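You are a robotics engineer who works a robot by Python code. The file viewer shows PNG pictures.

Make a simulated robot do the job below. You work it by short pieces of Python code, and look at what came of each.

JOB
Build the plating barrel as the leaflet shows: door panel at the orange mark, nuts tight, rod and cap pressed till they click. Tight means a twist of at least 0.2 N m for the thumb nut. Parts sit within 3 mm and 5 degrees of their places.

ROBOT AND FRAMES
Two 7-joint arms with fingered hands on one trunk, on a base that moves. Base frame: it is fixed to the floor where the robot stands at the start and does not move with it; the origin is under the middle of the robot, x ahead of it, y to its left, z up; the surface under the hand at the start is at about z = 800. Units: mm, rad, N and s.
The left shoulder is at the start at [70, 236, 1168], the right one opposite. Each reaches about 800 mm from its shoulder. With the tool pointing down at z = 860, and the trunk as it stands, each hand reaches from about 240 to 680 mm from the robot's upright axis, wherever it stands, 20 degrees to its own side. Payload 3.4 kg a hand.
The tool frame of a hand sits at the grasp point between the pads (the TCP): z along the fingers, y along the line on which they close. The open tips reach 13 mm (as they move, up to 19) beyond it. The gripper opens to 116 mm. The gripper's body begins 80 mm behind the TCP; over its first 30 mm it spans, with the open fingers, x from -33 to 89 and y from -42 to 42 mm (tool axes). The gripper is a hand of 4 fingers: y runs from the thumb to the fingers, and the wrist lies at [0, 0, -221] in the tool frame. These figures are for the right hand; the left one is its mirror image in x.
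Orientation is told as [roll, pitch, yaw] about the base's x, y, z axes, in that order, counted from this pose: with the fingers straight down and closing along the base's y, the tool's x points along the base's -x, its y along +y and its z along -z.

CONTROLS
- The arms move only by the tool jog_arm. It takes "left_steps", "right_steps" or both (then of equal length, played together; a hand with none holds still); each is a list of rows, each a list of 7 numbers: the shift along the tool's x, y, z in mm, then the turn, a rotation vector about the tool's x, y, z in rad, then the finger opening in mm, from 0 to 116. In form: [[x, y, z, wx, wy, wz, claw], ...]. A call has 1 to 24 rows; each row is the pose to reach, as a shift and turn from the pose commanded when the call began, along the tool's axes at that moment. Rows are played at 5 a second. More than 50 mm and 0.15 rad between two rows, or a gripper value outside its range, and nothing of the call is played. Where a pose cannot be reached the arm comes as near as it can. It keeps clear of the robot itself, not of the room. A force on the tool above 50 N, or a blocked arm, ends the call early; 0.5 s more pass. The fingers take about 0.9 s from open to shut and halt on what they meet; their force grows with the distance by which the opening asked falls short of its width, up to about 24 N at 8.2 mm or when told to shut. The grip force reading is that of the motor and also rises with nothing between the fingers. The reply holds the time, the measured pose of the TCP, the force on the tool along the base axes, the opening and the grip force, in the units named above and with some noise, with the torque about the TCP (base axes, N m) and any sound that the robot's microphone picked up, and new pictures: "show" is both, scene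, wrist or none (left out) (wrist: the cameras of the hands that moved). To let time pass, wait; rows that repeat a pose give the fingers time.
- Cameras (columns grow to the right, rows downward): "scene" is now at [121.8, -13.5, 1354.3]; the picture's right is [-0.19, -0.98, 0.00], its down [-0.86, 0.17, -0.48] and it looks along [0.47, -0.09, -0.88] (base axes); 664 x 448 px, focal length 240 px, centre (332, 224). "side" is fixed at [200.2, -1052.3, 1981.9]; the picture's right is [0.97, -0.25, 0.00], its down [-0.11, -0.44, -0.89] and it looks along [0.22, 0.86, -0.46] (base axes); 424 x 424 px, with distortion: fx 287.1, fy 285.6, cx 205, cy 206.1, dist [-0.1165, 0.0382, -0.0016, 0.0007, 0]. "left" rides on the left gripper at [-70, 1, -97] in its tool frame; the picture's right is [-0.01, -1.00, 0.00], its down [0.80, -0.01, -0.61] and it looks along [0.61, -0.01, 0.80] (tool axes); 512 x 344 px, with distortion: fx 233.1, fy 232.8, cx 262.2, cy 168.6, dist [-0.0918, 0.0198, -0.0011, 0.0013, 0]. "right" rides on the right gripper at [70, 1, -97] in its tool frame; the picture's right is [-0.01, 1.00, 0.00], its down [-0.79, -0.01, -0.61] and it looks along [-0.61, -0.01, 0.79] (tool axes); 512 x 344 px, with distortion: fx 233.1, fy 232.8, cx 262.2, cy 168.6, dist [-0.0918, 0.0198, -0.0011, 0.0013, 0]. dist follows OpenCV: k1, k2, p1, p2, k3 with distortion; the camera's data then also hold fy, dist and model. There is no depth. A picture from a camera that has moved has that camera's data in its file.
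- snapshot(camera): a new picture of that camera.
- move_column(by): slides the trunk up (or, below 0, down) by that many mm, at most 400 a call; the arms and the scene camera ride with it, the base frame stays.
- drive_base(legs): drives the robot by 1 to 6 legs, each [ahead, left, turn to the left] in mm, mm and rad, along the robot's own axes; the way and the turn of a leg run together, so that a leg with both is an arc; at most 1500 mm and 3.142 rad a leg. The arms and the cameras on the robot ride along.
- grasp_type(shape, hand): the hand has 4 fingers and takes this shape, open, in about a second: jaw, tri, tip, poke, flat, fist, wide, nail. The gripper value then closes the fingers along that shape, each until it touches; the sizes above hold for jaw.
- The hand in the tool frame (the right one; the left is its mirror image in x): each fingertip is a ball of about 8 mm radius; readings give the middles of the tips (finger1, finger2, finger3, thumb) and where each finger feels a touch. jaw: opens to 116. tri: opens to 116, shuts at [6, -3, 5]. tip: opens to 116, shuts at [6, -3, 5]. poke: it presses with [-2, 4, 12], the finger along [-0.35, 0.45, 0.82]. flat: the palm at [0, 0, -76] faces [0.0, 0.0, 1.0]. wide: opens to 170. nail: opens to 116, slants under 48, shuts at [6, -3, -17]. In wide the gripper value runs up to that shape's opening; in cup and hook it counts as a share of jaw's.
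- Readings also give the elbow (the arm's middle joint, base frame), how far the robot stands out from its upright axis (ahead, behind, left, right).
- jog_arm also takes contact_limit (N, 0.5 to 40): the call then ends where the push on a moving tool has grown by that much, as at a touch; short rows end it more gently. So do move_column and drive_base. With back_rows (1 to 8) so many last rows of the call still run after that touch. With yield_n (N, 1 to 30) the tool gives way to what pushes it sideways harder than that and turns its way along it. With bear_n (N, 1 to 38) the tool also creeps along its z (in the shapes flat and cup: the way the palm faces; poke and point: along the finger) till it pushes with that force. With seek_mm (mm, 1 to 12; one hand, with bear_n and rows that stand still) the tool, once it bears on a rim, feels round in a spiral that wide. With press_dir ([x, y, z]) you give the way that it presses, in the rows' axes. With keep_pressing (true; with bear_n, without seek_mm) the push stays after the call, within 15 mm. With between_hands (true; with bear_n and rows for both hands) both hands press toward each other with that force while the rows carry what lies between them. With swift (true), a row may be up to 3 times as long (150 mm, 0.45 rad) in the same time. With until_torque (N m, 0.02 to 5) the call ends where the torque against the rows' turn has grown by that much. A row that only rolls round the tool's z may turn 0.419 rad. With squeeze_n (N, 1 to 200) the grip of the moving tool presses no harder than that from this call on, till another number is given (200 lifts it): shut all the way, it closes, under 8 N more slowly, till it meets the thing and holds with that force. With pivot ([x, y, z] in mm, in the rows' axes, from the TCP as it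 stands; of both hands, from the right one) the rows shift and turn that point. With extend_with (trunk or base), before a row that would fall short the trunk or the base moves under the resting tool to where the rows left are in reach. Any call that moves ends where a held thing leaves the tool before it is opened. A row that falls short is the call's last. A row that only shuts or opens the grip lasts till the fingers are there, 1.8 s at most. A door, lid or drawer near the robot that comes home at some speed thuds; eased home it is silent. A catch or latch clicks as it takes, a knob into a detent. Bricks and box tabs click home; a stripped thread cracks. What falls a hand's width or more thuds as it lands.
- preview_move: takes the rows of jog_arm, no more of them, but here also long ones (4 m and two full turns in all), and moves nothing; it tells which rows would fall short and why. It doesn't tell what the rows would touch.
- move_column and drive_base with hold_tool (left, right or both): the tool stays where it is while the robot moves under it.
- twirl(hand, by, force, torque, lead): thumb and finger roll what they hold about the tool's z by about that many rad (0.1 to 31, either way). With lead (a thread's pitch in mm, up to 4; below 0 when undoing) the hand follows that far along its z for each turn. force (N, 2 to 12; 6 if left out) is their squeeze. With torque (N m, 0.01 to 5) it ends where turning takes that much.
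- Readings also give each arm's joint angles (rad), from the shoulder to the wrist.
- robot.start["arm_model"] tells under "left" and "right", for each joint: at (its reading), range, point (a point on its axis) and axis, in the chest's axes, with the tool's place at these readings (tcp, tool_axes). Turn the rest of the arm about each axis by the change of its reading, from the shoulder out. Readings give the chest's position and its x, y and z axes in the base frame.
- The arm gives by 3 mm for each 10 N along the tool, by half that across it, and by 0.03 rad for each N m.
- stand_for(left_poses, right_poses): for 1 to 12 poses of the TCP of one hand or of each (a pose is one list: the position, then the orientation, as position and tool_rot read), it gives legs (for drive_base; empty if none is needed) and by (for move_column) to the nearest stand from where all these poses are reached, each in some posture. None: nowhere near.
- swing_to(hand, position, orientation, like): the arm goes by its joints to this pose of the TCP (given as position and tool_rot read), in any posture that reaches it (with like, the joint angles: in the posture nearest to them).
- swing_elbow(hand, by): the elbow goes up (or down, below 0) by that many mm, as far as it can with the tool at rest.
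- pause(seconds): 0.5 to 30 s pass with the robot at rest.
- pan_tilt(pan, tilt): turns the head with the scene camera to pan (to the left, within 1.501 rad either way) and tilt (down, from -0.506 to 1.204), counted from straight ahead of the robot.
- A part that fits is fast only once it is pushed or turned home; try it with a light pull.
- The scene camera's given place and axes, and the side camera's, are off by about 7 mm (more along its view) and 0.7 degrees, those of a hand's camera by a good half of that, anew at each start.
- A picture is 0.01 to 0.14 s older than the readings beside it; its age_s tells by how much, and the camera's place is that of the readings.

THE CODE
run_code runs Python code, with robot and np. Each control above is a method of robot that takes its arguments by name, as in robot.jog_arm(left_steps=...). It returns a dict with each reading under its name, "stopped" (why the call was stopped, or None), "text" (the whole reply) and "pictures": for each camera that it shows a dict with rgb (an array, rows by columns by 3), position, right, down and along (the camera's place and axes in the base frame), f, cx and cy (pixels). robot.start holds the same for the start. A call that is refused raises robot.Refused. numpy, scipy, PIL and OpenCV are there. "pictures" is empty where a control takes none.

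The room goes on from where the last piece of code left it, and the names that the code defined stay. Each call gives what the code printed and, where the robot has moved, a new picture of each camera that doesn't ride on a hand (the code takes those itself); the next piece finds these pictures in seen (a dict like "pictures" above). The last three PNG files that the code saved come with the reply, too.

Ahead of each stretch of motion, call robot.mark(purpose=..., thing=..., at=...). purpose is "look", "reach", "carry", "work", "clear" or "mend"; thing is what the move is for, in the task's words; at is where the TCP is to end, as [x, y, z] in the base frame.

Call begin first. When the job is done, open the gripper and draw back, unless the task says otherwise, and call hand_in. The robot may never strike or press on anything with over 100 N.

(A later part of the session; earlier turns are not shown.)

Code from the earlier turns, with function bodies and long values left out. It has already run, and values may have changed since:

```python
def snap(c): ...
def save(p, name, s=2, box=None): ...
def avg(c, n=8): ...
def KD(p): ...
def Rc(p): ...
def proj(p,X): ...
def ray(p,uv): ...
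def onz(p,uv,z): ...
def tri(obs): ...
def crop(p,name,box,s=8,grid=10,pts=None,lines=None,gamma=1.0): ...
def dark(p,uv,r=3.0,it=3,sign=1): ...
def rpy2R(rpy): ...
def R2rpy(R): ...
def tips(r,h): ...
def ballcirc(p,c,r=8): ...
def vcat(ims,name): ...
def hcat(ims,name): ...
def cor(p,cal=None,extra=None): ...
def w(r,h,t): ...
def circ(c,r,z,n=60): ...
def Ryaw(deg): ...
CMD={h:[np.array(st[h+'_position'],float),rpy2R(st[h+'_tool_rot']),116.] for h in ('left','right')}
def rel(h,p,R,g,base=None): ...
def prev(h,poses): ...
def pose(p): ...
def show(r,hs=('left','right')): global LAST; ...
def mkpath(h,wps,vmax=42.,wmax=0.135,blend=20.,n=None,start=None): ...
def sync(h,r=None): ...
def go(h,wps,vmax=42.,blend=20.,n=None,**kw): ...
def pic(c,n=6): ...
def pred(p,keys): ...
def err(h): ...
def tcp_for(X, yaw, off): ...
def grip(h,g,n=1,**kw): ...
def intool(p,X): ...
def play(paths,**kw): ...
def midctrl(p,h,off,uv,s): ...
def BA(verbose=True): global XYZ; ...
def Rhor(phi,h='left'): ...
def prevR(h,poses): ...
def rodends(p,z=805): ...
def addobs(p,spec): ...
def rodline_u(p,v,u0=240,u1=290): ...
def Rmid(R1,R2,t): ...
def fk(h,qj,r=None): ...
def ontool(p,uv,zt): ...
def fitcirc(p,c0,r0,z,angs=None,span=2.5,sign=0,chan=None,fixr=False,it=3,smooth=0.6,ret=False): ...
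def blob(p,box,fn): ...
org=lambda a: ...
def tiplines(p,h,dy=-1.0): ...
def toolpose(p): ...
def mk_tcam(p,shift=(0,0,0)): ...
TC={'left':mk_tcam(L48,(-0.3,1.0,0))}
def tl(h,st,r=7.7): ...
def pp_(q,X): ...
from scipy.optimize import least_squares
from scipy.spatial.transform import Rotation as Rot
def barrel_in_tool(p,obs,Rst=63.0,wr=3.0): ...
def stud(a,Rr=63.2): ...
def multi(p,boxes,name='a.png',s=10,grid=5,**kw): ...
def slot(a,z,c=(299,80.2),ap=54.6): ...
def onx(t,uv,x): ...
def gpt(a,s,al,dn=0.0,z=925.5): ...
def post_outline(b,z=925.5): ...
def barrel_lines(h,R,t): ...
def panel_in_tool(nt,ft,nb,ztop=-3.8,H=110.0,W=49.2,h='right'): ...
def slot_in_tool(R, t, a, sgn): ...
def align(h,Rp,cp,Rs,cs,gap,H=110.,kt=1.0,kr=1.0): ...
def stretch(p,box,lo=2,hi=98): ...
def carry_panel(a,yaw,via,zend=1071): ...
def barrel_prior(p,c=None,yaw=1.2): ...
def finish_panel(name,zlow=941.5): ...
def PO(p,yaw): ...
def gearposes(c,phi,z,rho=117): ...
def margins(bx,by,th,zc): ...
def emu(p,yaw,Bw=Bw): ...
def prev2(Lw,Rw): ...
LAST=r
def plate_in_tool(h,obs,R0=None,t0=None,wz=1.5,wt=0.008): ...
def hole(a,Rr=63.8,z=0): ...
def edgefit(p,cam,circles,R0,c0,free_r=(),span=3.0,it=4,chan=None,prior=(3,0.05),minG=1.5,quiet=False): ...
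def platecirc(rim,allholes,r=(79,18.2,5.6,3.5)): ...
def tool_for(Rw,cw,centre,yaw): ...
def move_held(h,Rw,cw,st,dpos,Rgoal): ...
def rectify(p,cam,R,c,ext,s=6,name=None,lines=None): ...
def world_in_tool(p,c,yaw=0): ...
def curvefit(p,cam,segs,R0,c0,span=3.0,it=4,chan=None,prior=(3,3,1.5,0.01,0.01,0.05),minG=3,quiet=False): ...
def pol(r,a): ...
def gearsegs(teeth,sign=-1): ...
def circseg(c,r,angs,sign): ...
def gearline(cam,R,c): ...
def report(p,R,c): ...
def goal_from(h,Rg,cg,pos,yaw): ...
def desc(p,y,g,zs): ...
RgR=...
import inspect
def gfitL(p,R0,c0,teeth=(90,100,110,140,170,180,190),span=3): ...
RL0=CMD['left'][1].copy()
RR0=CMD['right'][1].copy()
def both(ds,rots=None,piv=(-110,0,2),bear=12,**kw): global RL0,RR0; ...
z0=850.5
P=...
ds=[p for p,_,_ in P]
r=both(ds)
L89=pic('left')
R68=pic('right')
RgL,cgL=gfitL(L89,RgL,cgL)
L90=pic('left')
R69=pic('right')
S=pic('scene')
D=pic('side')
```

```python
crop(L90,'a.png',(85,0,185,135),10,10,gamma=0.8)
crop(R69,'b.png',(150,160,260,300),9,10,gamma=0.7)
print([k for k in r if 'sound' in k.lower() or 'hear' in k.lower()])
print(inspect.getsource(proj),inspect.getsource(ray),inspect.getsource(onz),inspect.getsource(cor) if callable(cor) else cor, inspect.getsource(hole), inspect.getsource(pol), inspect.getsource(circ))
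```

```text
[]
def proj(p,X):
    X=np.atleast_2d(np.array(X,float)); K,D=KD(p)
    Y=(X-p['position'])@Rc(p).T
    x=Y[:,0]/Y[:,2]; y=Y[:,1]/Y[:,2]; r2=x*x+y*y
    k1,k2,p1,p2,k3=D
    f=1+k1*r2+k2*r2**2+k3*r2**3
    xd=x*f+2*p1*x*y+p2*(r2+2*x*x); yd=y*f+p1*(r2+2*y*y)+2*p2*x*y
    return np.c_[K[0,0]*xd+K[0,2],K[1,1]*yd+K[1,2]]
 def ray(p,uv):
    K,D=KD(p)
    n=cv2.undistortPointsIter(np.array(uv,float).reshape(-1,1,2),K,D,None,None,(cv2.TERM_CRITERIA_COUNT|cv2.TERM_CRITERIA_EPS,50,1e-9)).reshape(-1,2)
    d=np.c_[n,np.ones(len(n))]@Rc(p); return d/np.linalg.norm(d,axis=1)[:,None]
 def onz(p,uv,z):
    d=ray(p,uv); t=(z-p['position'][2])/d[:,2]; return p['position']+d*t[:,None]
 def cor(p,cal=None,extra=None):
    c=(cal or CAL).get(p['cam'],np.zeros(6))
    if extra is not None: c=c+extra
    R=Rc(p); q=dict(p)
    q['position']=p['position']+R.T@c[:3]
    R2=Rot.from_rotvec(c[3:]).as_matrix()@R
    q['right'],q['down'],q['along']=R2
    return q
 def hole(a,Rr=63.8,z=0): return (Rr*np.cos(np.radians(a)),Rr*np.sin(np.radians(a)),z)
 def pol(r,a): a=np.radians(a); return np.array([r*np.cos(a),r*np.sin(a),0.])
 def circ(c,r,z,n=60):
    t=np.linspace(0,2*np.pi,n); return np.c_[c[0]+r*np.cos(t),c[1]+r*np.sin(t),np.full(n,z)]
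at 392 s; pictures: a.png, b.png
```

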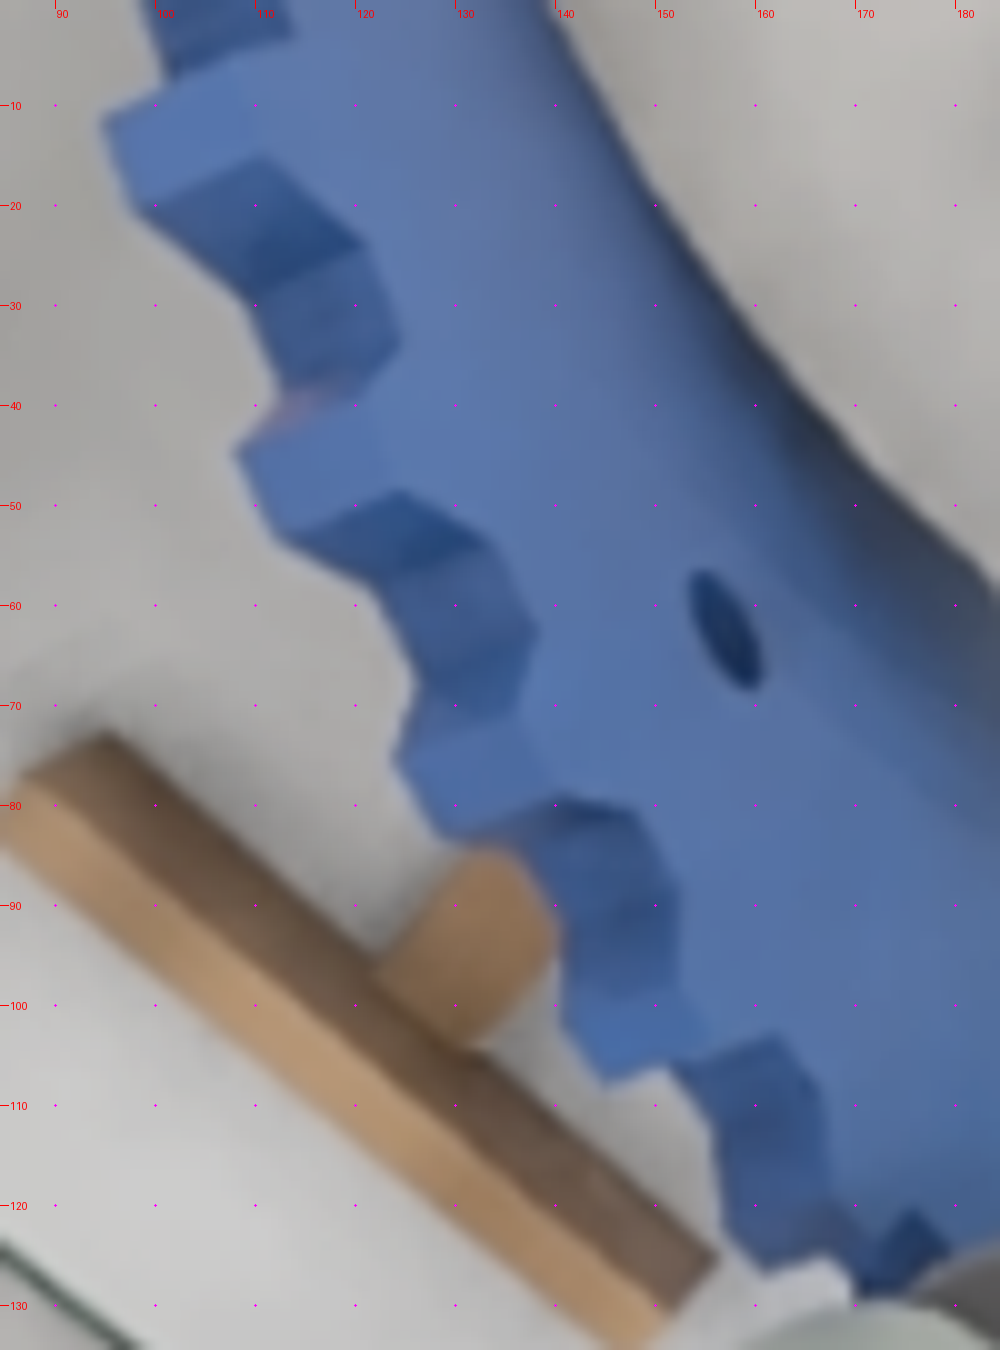

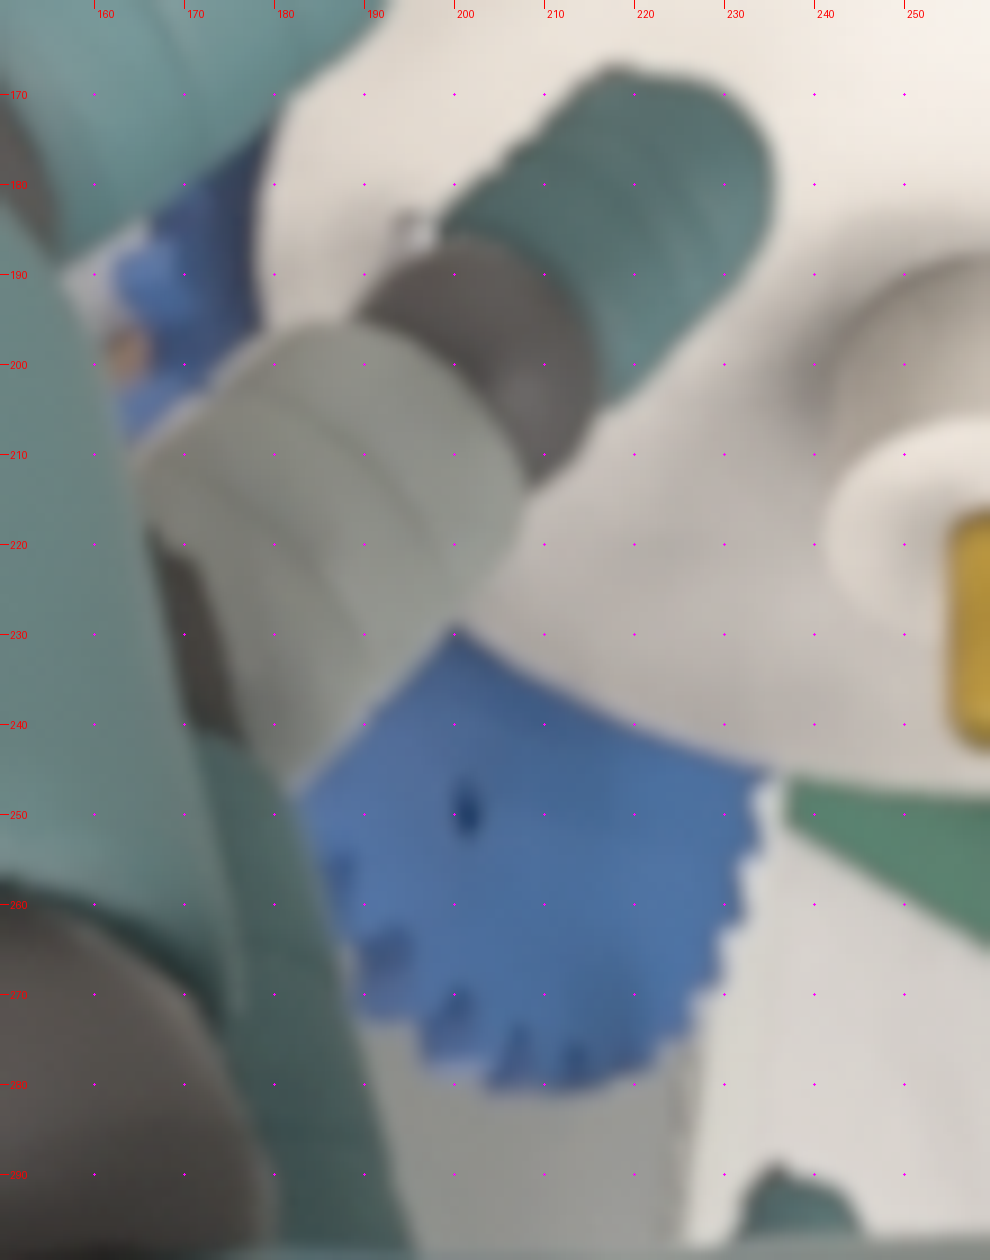

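```python
Tf={0:[(107,6),(110.5,15)],1:[(120,39.5),(124.5,48.5)],2:[(136,71),(140.3,79)],3:[(151.5,98),(156,104.5)]}
Tb={0:[(95,11),(98,20.5)],1:[(108,44.5),(112,53.5)],2:[(123.8,75.5),(128.7,83.3)],3:[(140.5,101.5),(145,107.8)],4:[(156.7,123),(161,127)]}
st=LAST; Rm=rpy2R(st['left_tool_rot']); pm=np.array(st['left_position'])
# gear frame: z toward -y(base) (visible face), x up, y = z cross x
best=[]
for k in (0,1,2,3):
  for sg in (1,-1):
    obs=[]
    for i,(a,b) in Tf.items():
        obs+=[(pol(90,sg*((i-k)*10-1.45)),a,0),(pol(90,sg*((i-k)*10+1.45)),b,0)]
    for i,(a,b) in Tb.items():
        obs+=[(pol(90,sg*((i-k)*10-1.45)),a,1),(pol(90,sg*((i-k)*10+1.45)),b,1)]
    obs+=[(pol(63.8,0),(157,62.5),0),(pol(63.8,sg*120),(216.7,93),0)]
    R0=np.array([[0,-1,0],[0,0,-1],[1,0,0]],float); c0=np.array([300,175,890.])
    def res(x):
        R=Rot.from_rotvec(x[3:6]).as_matrix()@R0; c=c0+x[:3]
        X=np.array([c+R@(m+np.array([0,0,-x[6]*b])) for m,uv,b in obs])
        return (proj(TC['left'],(X-pm)@Rm)-np.array([uv for m,uv,b in obs])).ravel()
    s=least_squares(res,np.r_[np.zeros(6),8.])
    R=Rot.from_rotvec(s.x[3:6]).as_matrix()@R0; c=c0+s.x[:3]
    print(k,sg,np.sqrt(np.mean(s.fun**2)).round(2),c.round(1),'n',R[:,2].round(3),'x',R[:,0].round(3),'t',s.x[6].round(2))
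    best.append((s.cost,R,c,s.x[6]))
_,RG,cG,tG=min(best,key=lambda b:b[0])
def gl3(cam,R,c,t=8):
    v=np.array([x for a in range(0,370,10) for x in(pol(84,a-3.5),pol(90,a-1.45),pol(90,a+1.45),pol(84,a+3.5))])
    return [proj(cam,v@R.T+c),proj(cam,(v-[0,0,t])@R.T+c)]+[proj(cam,circ(hole(a)[:2],3.5,0)@R.T+c) for a in(0,120,240)]+[proj(cam,circ((0,0),19,0)@R.T+c)]
crop(L90,'a.png',(60,0,300,180),6,0,lines=gl3(TC['left'],Rm.T@RG,Rm.T@(cG-pm)))
Rr=rpy2R(st['right_tool_rot']); pr=np.array(st['right_position'])
crop(R69,'b.png',(150,130,300,300),7,0,gamma=0.7,lines=gl3(TC['right'],Rr.T@RG,Rr.T@(cG-pr)))
crop(S,'c.png',(260,190,400,300),9,0,lines=gl3(cor(S),RG,cG))
```

```text
0 1 6.64 [293.7 165.9 880. ] n [-0.38 -0.92  0.05] x [ 0.35 -0.09  0.93] t 7.98
0 -1 6.64 [293.7 165.9 880. ] n [ 0.38  0.92 -0.05] x [ 0.35 -0.09  0.93] t -7.98
1 1 3.37 [296.2 163.5 884.5] n [-0.4  -0.92  0.04] x [ 0.16 -0.03  0.99] t 7.66
1 -1 3.37 [296.2 163.5 884.5] n [ 0.4   0.92 -0.04] x [ 0.16 -0.03  0.99] t -7.66
2 1 0.27 [296.7 165.2 885.4] n [-0.39 -0.92  0.01] x [-0.    0.01  1.  ] t 7.47
2 -1 0.27 [296.7 165.2 885.4] n [ 0.39  0.92 -0.01] x [-0.    0.01  1.  ] t -7.47
3 1 3.23 [296.3 168.7 883.8] n [-0.38 -0.93 -0.02] x [-0.15  0.04  0.99] t 7.4
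3 -1 3.23 [296.3 168.7 883.8] n [0.38 0.93 0.02] x [-0.15  0.04  0.99] t -7.4
at 392 s; pictures: a.png, b.png, c.png
```

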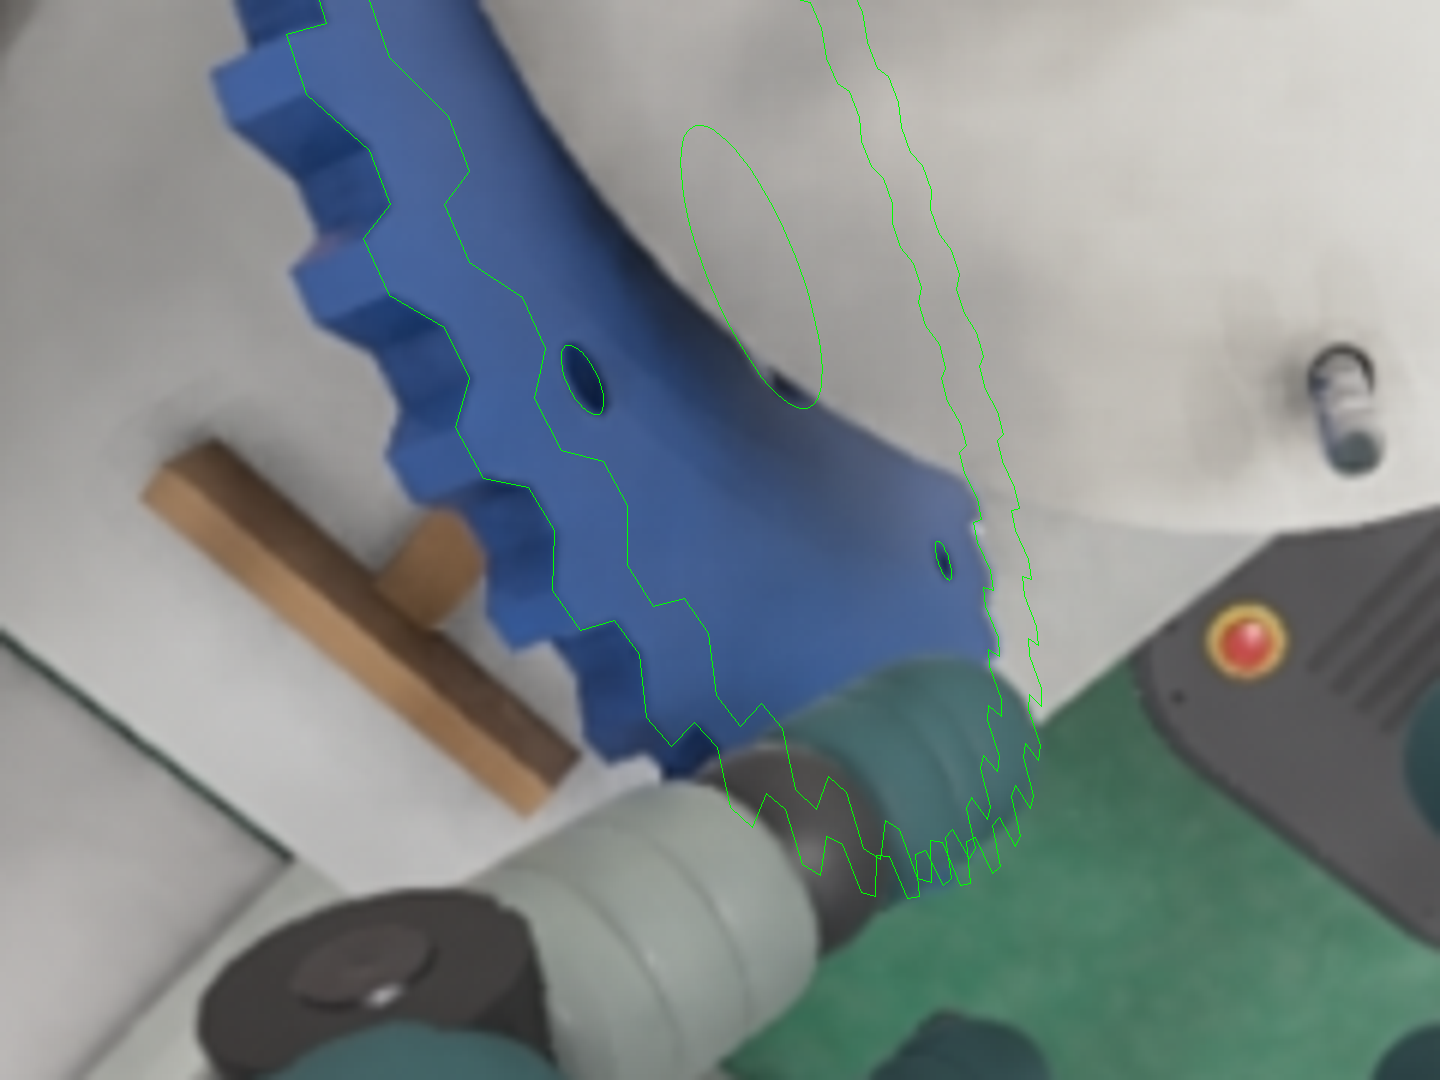

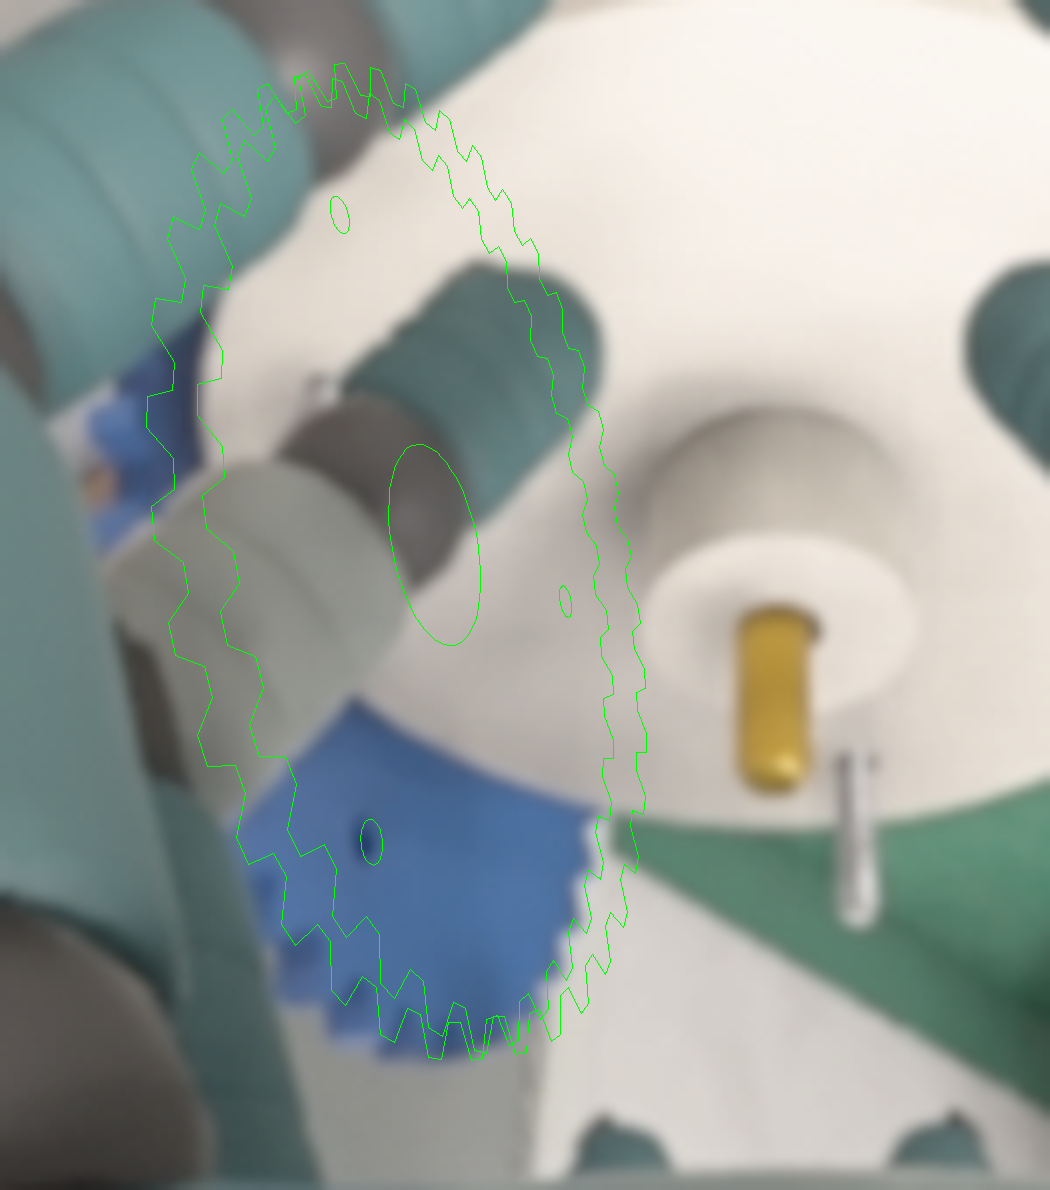

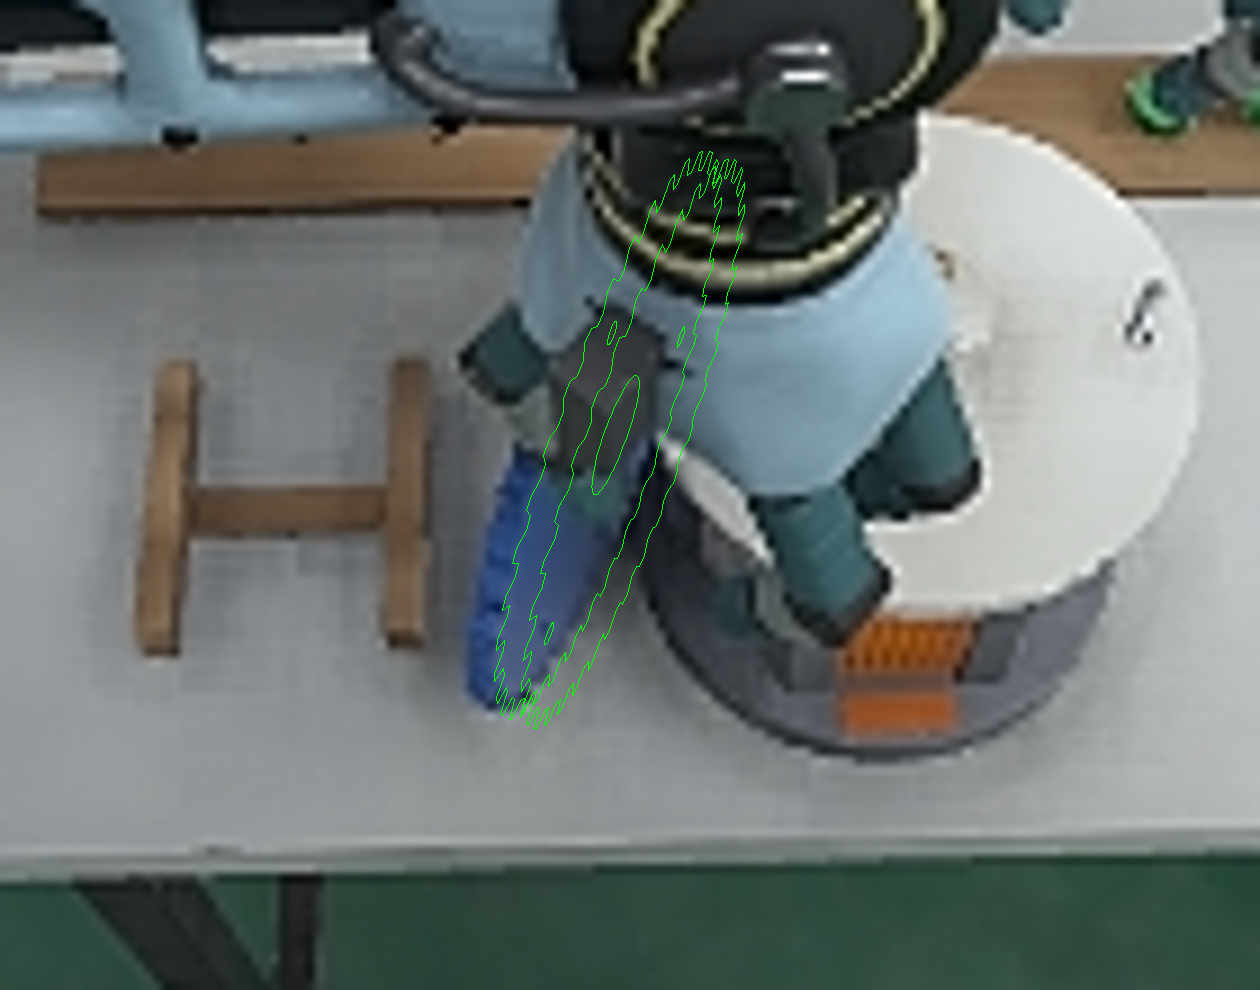

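```python
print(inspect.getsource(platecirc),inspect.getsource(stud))
def blines(cam,R,t):
    L=[proj(cam,circ((0,0),80,933)@R.T+t),proj(cam,circ((0,0),18.2,956.6)@R.T+t),proj(cam,circ((0,0),4,981)@R.T+t),proj(cam,circ((0,0),5,956.6)@R.T+t)]
    for b in (30,150,270):
        s=hole(b); L+=[proj(cam,circ(s[:2],2.3,959.5)@R.T+t),proj(cam,circ(s[:2],3.5,933)@R.T+t)]
    return L
RbL,tbL=world_in_tool(L90,(299,80.2,0),1.25); RbR,tbR=world_in_tool(R69,(299.8,79,0),1.25)
crop(L90,'a.png',(120,0,420,120),5,10,lines=blines(TC['left'],RbL,tbL))
crop(R69,'b.png',(160,110,360,280),7,10,lines=blines(TC['right'],RbR,tbR))
# finger geometry from the left picture (near pair, plane x=-19)
d=ray(TC['left'],np.array([(215,125),(191,141),(120,165),(128,265),(313,127),(334,142),(395,183),(397,280)],float)); o=TC['left']['position']
print((o+d*((-19-o[0])/d[:,0])[:,None]).round(1))
```

```text
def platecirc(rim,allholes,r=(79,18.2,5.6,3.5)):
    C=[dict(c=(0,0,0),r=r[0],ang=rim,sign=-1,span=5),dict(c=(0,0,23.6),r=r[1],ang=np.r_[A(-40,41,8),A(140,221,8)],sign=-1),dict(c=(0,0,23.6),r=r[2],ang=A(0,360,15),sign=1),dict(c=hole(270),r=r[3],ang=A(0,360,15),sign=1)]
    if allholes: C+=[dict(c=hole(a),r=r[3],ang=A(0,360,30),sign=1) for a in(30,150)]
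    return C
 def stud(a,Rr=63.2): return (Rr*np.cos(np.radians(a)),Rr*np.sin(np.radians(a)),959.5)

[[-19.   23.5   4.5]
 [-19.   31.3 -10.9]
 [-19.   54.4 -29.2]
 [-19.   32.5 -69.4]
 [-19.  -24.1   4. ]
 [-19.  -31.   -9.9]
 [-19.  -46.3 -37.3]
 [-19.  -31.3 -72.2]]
at 392 s; pictures: a.png, b.png
```

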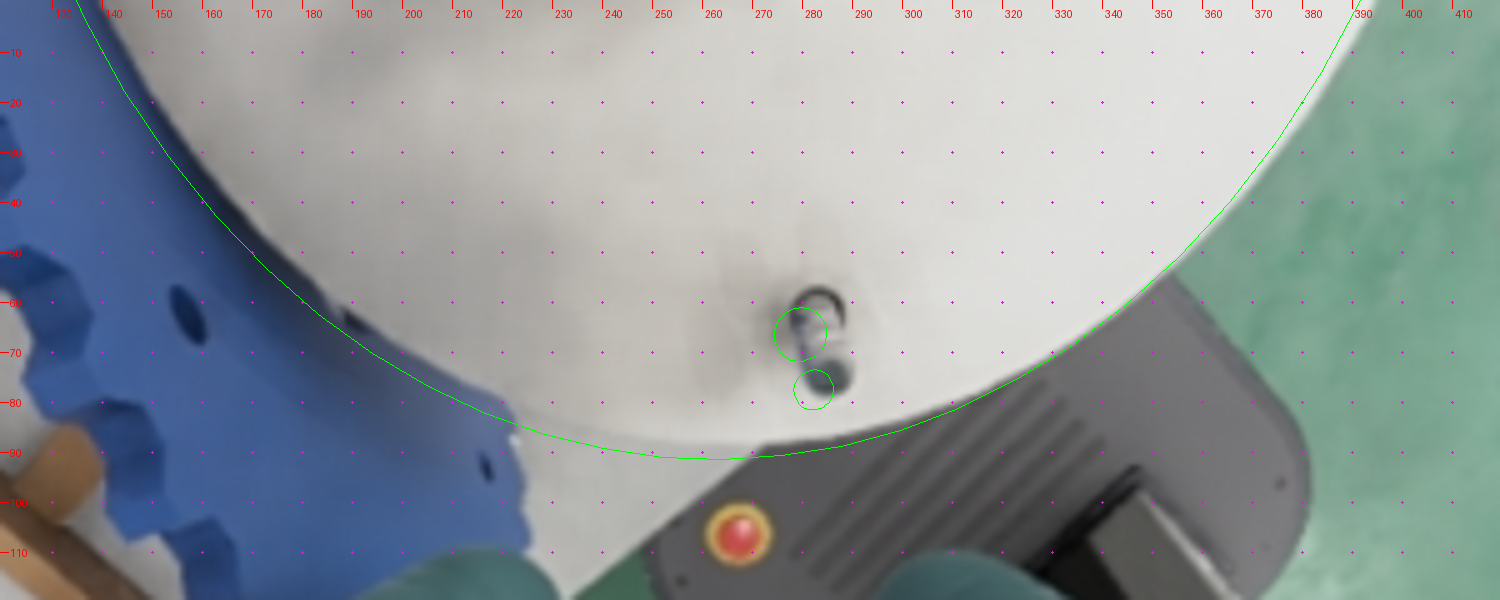

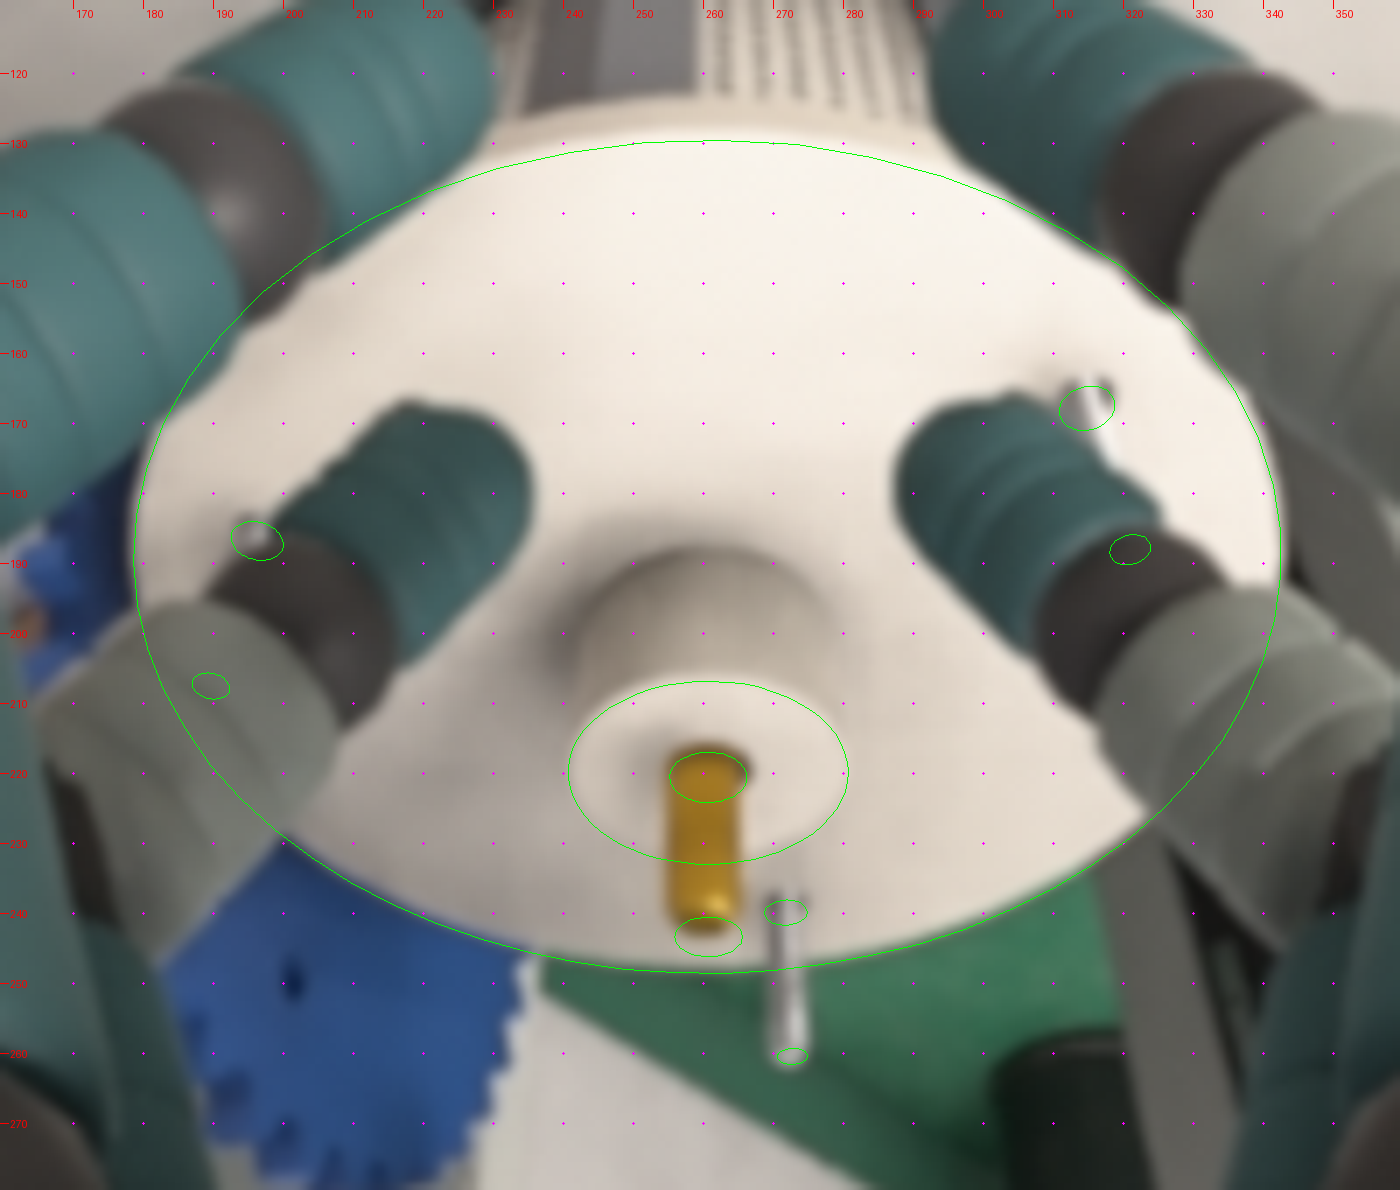

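```python
CMD['left']=[np.array(LAST['left_position']),RL0.copy(),29.5]; CMD['right']=[np.array(LAST['right_position']),RR0.copy(),29.5]
def Rax(axis,deg): a=np.array(axis,float); return Rot.from_rotvec(np.radians(deg)*a/np.linalg.norm(a)).as_matrix()
RLv=Ryaw(-40)@Rax([0,1,0],-30)
print('left view axes',RLv.round(2),'cam along',RLv@np.array(TC['left']['along']))
camL=np.array([285,92,1150.]); pLv=camL-RLv@np.array(TC['left']['position']); print(pLv)
pLw=pLv+[-55,240,35]
print(prevR('left',[(pLw,RLv),(pLv,RLv)]))
def Rh(pitch,yaw=181.25): # thumb up; pitch 0 = down, 90 = level, >90 pointing up
    return Rax([0,0,1],yaw-180)@Rax([1,0,0],pitch)@Ryaw(180)
print(Rh(90).round(2))
W=[((299,170,1005),157),((299,170,966),157),((299,170,1040),157),((300,140,1080),Rh(30,170)),((300,100,1070),Rh(60,178)),((300,70,1050),Rh(90)),((301,0,1000),Rh(90)),((301,0,950),Rh(90)),((301,0,950),Rh(110))]
for n in (2,6,8,9): print(n,prevR('right',W[:n]))
print(robot.start['arm_model']['right'])
```

```text
left view axes [[-0.66  0.64  0.38]
 [ 0.56  0.77 -0.32]
 [-0.5   0.   -0.87]] cam along [-0.1   0.08 -0.99]
[ 275.3    99.21 1030.07]
left hand would fall short: row 1 (row 1: joint 4 at its end (1 is at the shoulder); short by 16.0 mm and 0.052 rad; another posture of the arm reaches the last pose; with extend_with the robot looks for a place from which the rows are in reach)
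left fingertips at the last pose, as now bent (base frame): [[304.0, 106.0, 1036.0], [279.0, 127.0, 1017.0], [250.0, 92.0, 1017.0], [275.0, 71.0, 1036.0]]
[[ 1.   -0.   -0.02]
 [ 0.02 -0.    1.  ]
 [-0.   -1.   -0.  ]]
2 right hand would fall short: row 2 (row 2: the arm would meet the other arm; short by 39.0 mm and 0.0 rad; the last pose is in reach with the trunk moved by -50.0 mm; with extend_with the robot looks for a place from which the rows are in reach)
right fingertips at the last pose, as now bent (base frame): [[306.0, 143.0, 962.0], [271.0, 158.0, 962.0], [289.0, 199.0, 962.0], [324.0, 184.0, 962.0]]
6 right hand would fall short: row 2, 4, 5, 6 (row 2: the arm would meet the other arm; short by 39.0 mm and 0.0 rad; another posture of the arm reaches the last pose; with extend_with the robot looks for a place from which the rows are in reach)
right fingertips at the last pose, as now bent (base frame): [[317.0, 77.0, 1028.0], [279.0, 76.0, 1028.0], [279.0, 76.0, 1073.0], [317.0, 77.0, 1073.0]]
8 right hand would fall short: row 2, 4, 5, 6, 7, 8 (row 2: the arm would meet the other arm; short by 39.0 mm and 0.0 rad; another posture of the arm reaches the last pose; with extend_with the robot looks for a place from which the rows are in reach)
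right fingertips at the last pose, as now bent (base frame): [[318.0, 6.0, 928.0], [280.0, 6.0, 928.0], [280.0, 6.0, 973.0], [318.0, 7.0, 973.0]]
9 right hand would fall short: row 2, 4, 5, 6, 7, 8, 9 (row 2: the arm would meet the other arm; short by 39.0 mm and 0.0 rad; another posture of the arm reaches the last pose; with extend_with the robot looks for a place from which the rows are in reach)
right fingertips at the last pose, as now bent (base frame): [[318.0, 14.0, 931.0], [280.0, 13.0, 931.0], [280.0, -2.0, 973.0], [318.0, -1.0, 973.0]]
{'at': [1.63642, 0.81158, -1.15523, 1.7825, -1.41983, 2.01097, 2.58501], 'range': [[-1.15192, 2.96706], [-0.40143, 2.56563], [-2.56563, 2.56563], [0.03491, 2.51327], [-2.86234, 2.86234], [-2.00713, 2.00713], [-3.00197, 3.00197]], 'point': [[66.4, -168.9, 0.3], [66.4, -235.8, 0.4], [122.8, -295.3, 4.3], [272.4, -416.1, 26.2], [341.7, -358.0, 71.8], [439.9, -199.5, 160.2], [440.2, -199.5, 105.2]], 'axis': [[0.0, -1.0, 0.0003], [0.0687, -0.0003, -0.9976], [0.6867, -0.7254, 0.0475], [-0.355, -0.2777, 0.8927], [0.4758, 0.7683, 0.4282], [-0.849, 0.5284, -0.0047], [0.0052, -0.0004, -1.0]], 'slides': [False, False, False, False, False, False, False], 'tcp': [441.1, -199.6, -61.2], 'tool_axes': [[-1.0, 0.0001, -0.0052], [0.0001, 1.0, -0.0004], [0.0052, -0.0004, -1.0]]}
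at 392 s; pictures: scene, side
```

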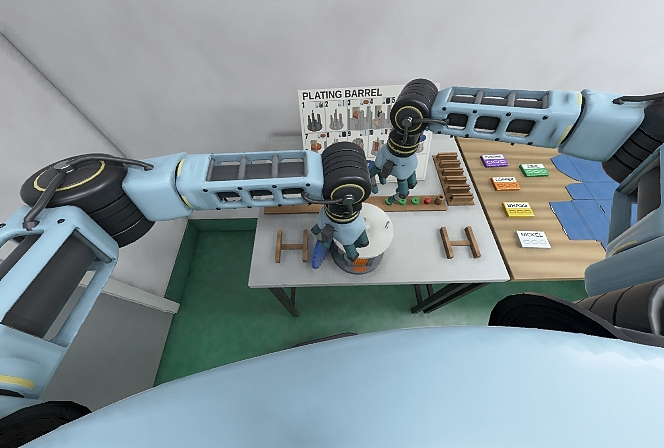

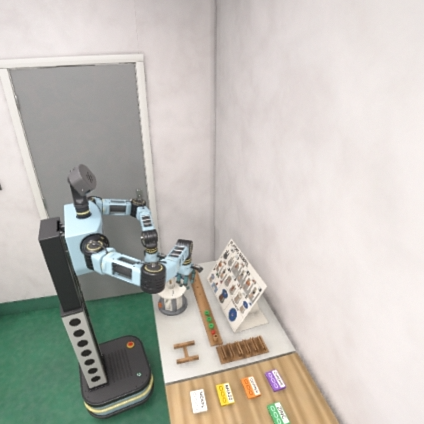

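```python
def prevB(WL,WR):
    n=max(len(WL),len(WR)); WL=WL+[WL[-1]]*(n-len(WL)); WR=WR+[WR[-1]]*(n-len(WR))
    f=lambda h,W:[[float(v) for v in rel(h,p,Ryaw(R) if np.isscalar(R) else R,30)] for p,R in W]
    t=robot.preview_move(left_steps=f('left',WL),right_steps=f('right',WR))['text']
    return '\n'.join(l for l in t.split('\n') if 'fingertips' not in l)
RLv=Ryaw(-70)@Rax([0,1,0],-30)
camL=np.array([293,98,1150.]); pLv=camL-RLv@np.array(TC['left']['position']); print(pLv)
pLw=np.array([290,345,1060.])
W=[((299,170,1005),157),((299,170,966),157),((299,170,1040),157),((300,140,1080),Rh(30,170)),((300,100,1070),Rh(60,178)),((300,70,1050),Rh(90)),((301,0,1000),Rh(90)),((301,0,950),Rh(90)),((301,0,950),Rh(110))]
for n in (2,6,8,9): print(n,prevB(([(pLw,RLv)]*7+[(pLv,RLv)]*2)[:n],W[:n]))
```

```text
[ 288.2   109.09 1030.07]
2 every row is in reach
6 every row is in reach
8 every row is in reach
9 every row is in reach
at 392 s; pictures: scene, side
```

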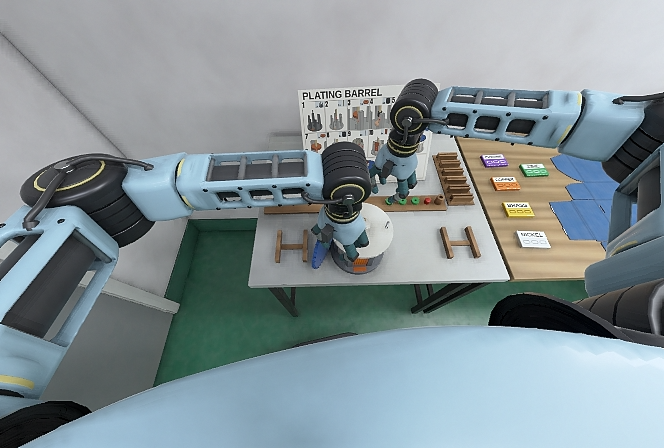

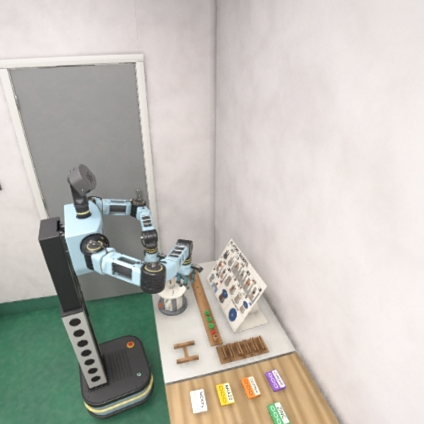

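```python
robot.mark(purpose='mend',thing='blue gear',at=[299.,170.,966.])
PL=mkpath('left',[((228,150,1030),None,None),(pLw,RLv,110)],vmax=38,blend=20,n=11)
PR=mkpath('right',[((368,25,1015),None,None),((320,130,1018),152,32),((299,170,1003),157,32)],vmax=30,blend=25,n=11)
PR=[(CMD['right'][0].copy(),CMD['right'][1].copy(),29.5)]+PR
r=play({'left':PL,'right':PR})
R70=pic('right'); L91=pic('left'); S=pic('scene')
RG2=RG@np.diag([1,-1,-1.]) if RG[1,2]>0 else RG   # z toward the barrel
def ingear(p,R,c):
    h=p['cam']; st=p['st']; Rm=rpy2R(st[h+'_tool_rot']); pm=np.array(st[h+'_position']); return Rm.T@R,Rm.T@(c-pm)
crop(R70,'a.png',(130,0,390,344),4,0,lines=gl3(TC['right'],*ingear(R70,RG2,cG)))
crop(L91,'b.png',(0,0,512,344),2,0,lines=gl3(TC['left'],*ingear(L91,RG2,cG)))
```

```text
t 395.5 stopped: None
  left pos [288.7, 346.6, 1059.8] rpy [  0.11 -30.08 -69.84] F [-0.2, -0.4, -0.2] T [-0.02, 0.03, -0.02] w 109.3 gf 0.0 
    tips [[-19.1, 63.0, 4.8], [19.0, 62.7, 4.6], [18.8, -63.4, 5.6], [-18.8, -62.9, 5.3]] 
    q [1.262, 1.052, -1.349, 2.084, -1.518, 1.117, -2.005] elb [26.1, 653.5, 1248.6]
  right pos [296.4, 170.7, 1004.1] rpy [  0.     0.06 156.88] F [0.1, -0.1, 0.7] T [0.01, 0.0, -0.01] w 30.3 gf 0.1 
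    tips [[18.6, 23.6, 5.5], [-18.7, 23.9, 5.4], [-19.6, -22.6, 5.3], [18.2, -22.9, 3.9]] 
    q [1.55, 0.543, -1.747, 1.911, -1.653, 1.4, 0.389] elb [261.8, -127.6, 1279.2]
at 395 s; pictures: scene, side, a.png, b.png
```

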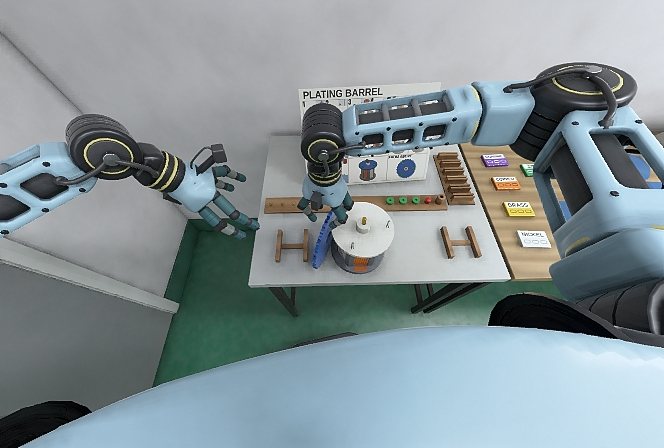

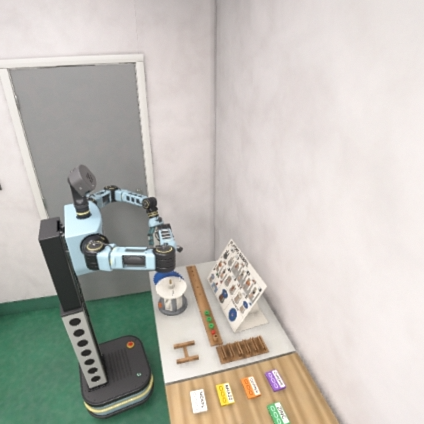

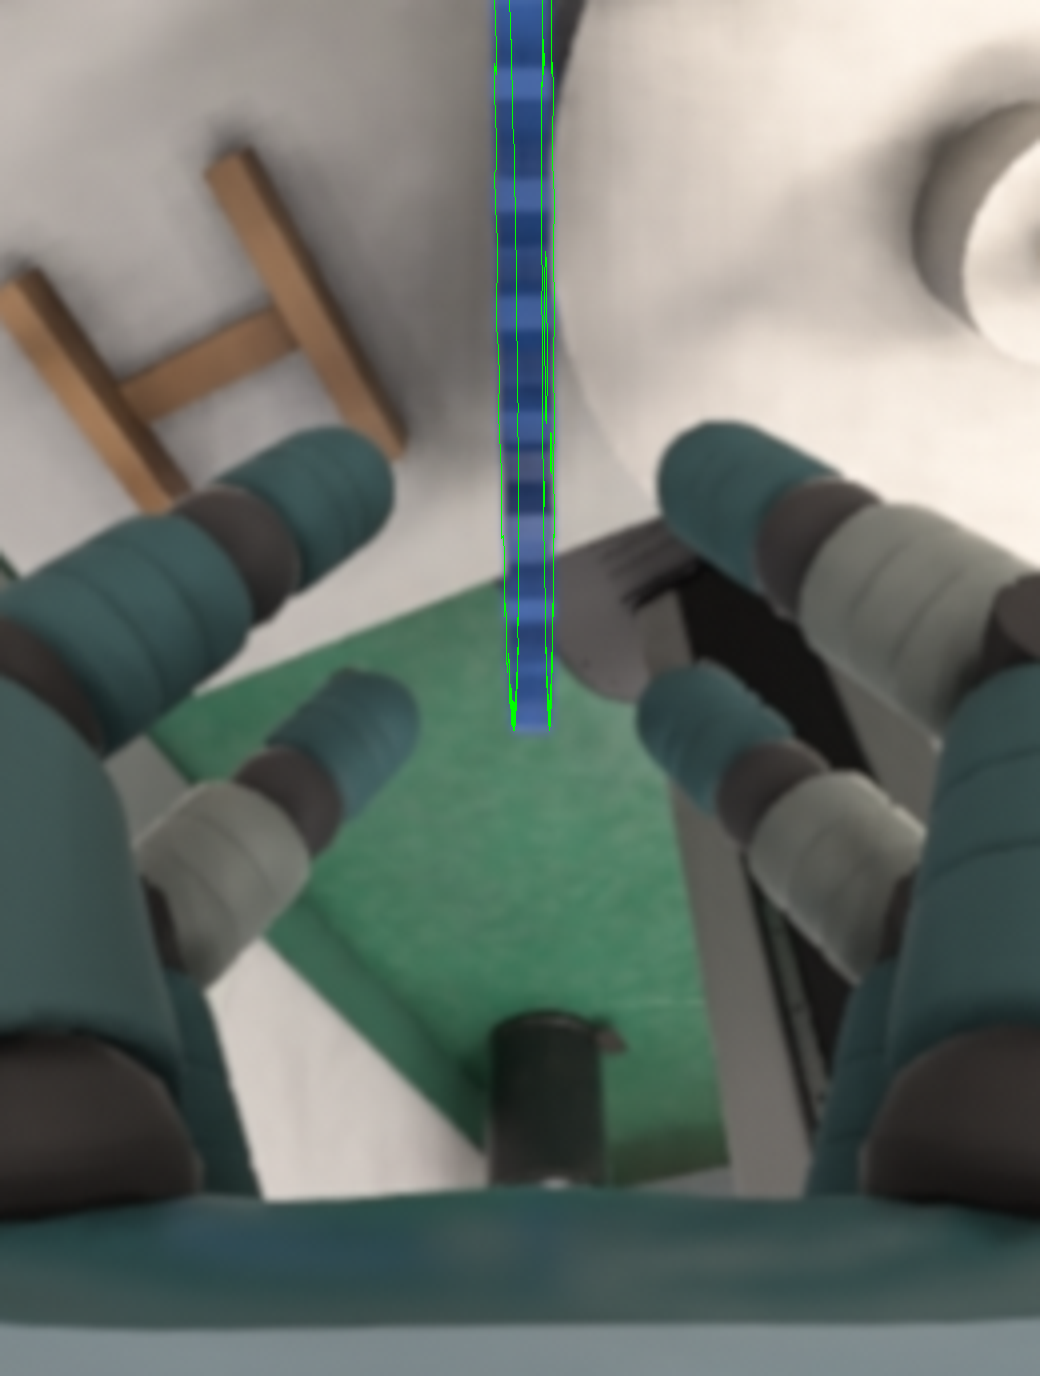

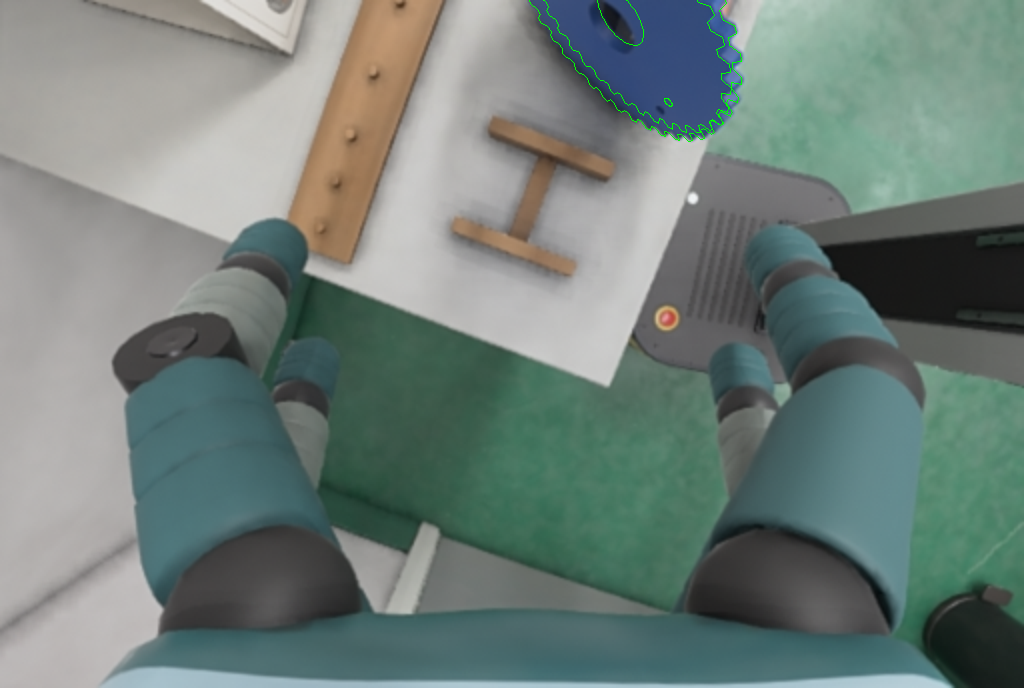

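```python
Rt,ct=ingear(R70,RG2,cG); print(Rt.round(3),ct.round(1))
pts=[]
for a in range(-50,60,10):
    q=proj(TC['right'],np.array([pol(90,a-1.45),pol(90,a+1.45)])@Rt.T+ct); print(a,q[:,1].round(1)); pts+=[(q[0,0]+3,q[0,1]),(q[1,0]+3,q[1,1])]
crop(R70,'a.png',(235,0,290,190),8,10,pts=pts)
crop(L91,'b.png',(255,0,385,80),10,10,gamma=0.7)
g=R70['rgb'].astype(float)[:,258:266].mean(1)[:,2]; d=np.gradient(g)
print([(i,round(d[i],1)) for i in range(1,186) if abs(d[i])>4 and abs(d[i])>=abs(d[i-1]) and abs(d[i])>=abs(d[i+1])])
```

```text
[[-0.   -1.   -0.  ]
 [-0.01 -0.    1.  ]
 [-1.    0.   -0.01]] [  2.3   4.9 118.7]
-50 [-7.6 -1.6]
-40 [15.1 22.7]
-30 [42.5 51. ]
-20 [72.2 80.9]
-10 [101.4 109.3]
0 [127.3 134. ]
10 [148.4 153.5]
20 [164.1 167.6]
30 [174.5 176.6]
40 [180.2 181.1]
50 [182.1 182. ]
[(9, np.float64(-4.1)), (16, np.float64(14.4)), (24, np.float64(-13.4)), (44, np.float64(13.6)), (52, np.float64(-13.9)), (61, np.float64(7.2)), (73, np.float64(14.1)), (82, np.float64(-14.3)), (96, np.float64(-6.2)), (102, np.float64(12.9)), (110, np.float64(-13.6)), (113, np.float64(6.4)), (120, np.float64(-11.1)), (128, np.float64(20.7)), (140, np.float64(-14.8)), (144, np.float64(4.2)), (149, np.float64(14.7)), (155, np.float64(-16.6)), (161, np.float64(4.6)), (165, np.float64(7.4)), (168, np.float64(-5.6)), (175, np.float64(5.6)), (183, np.float64(-18.3))]
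at 395 s; pictures: a.png, b.png
```

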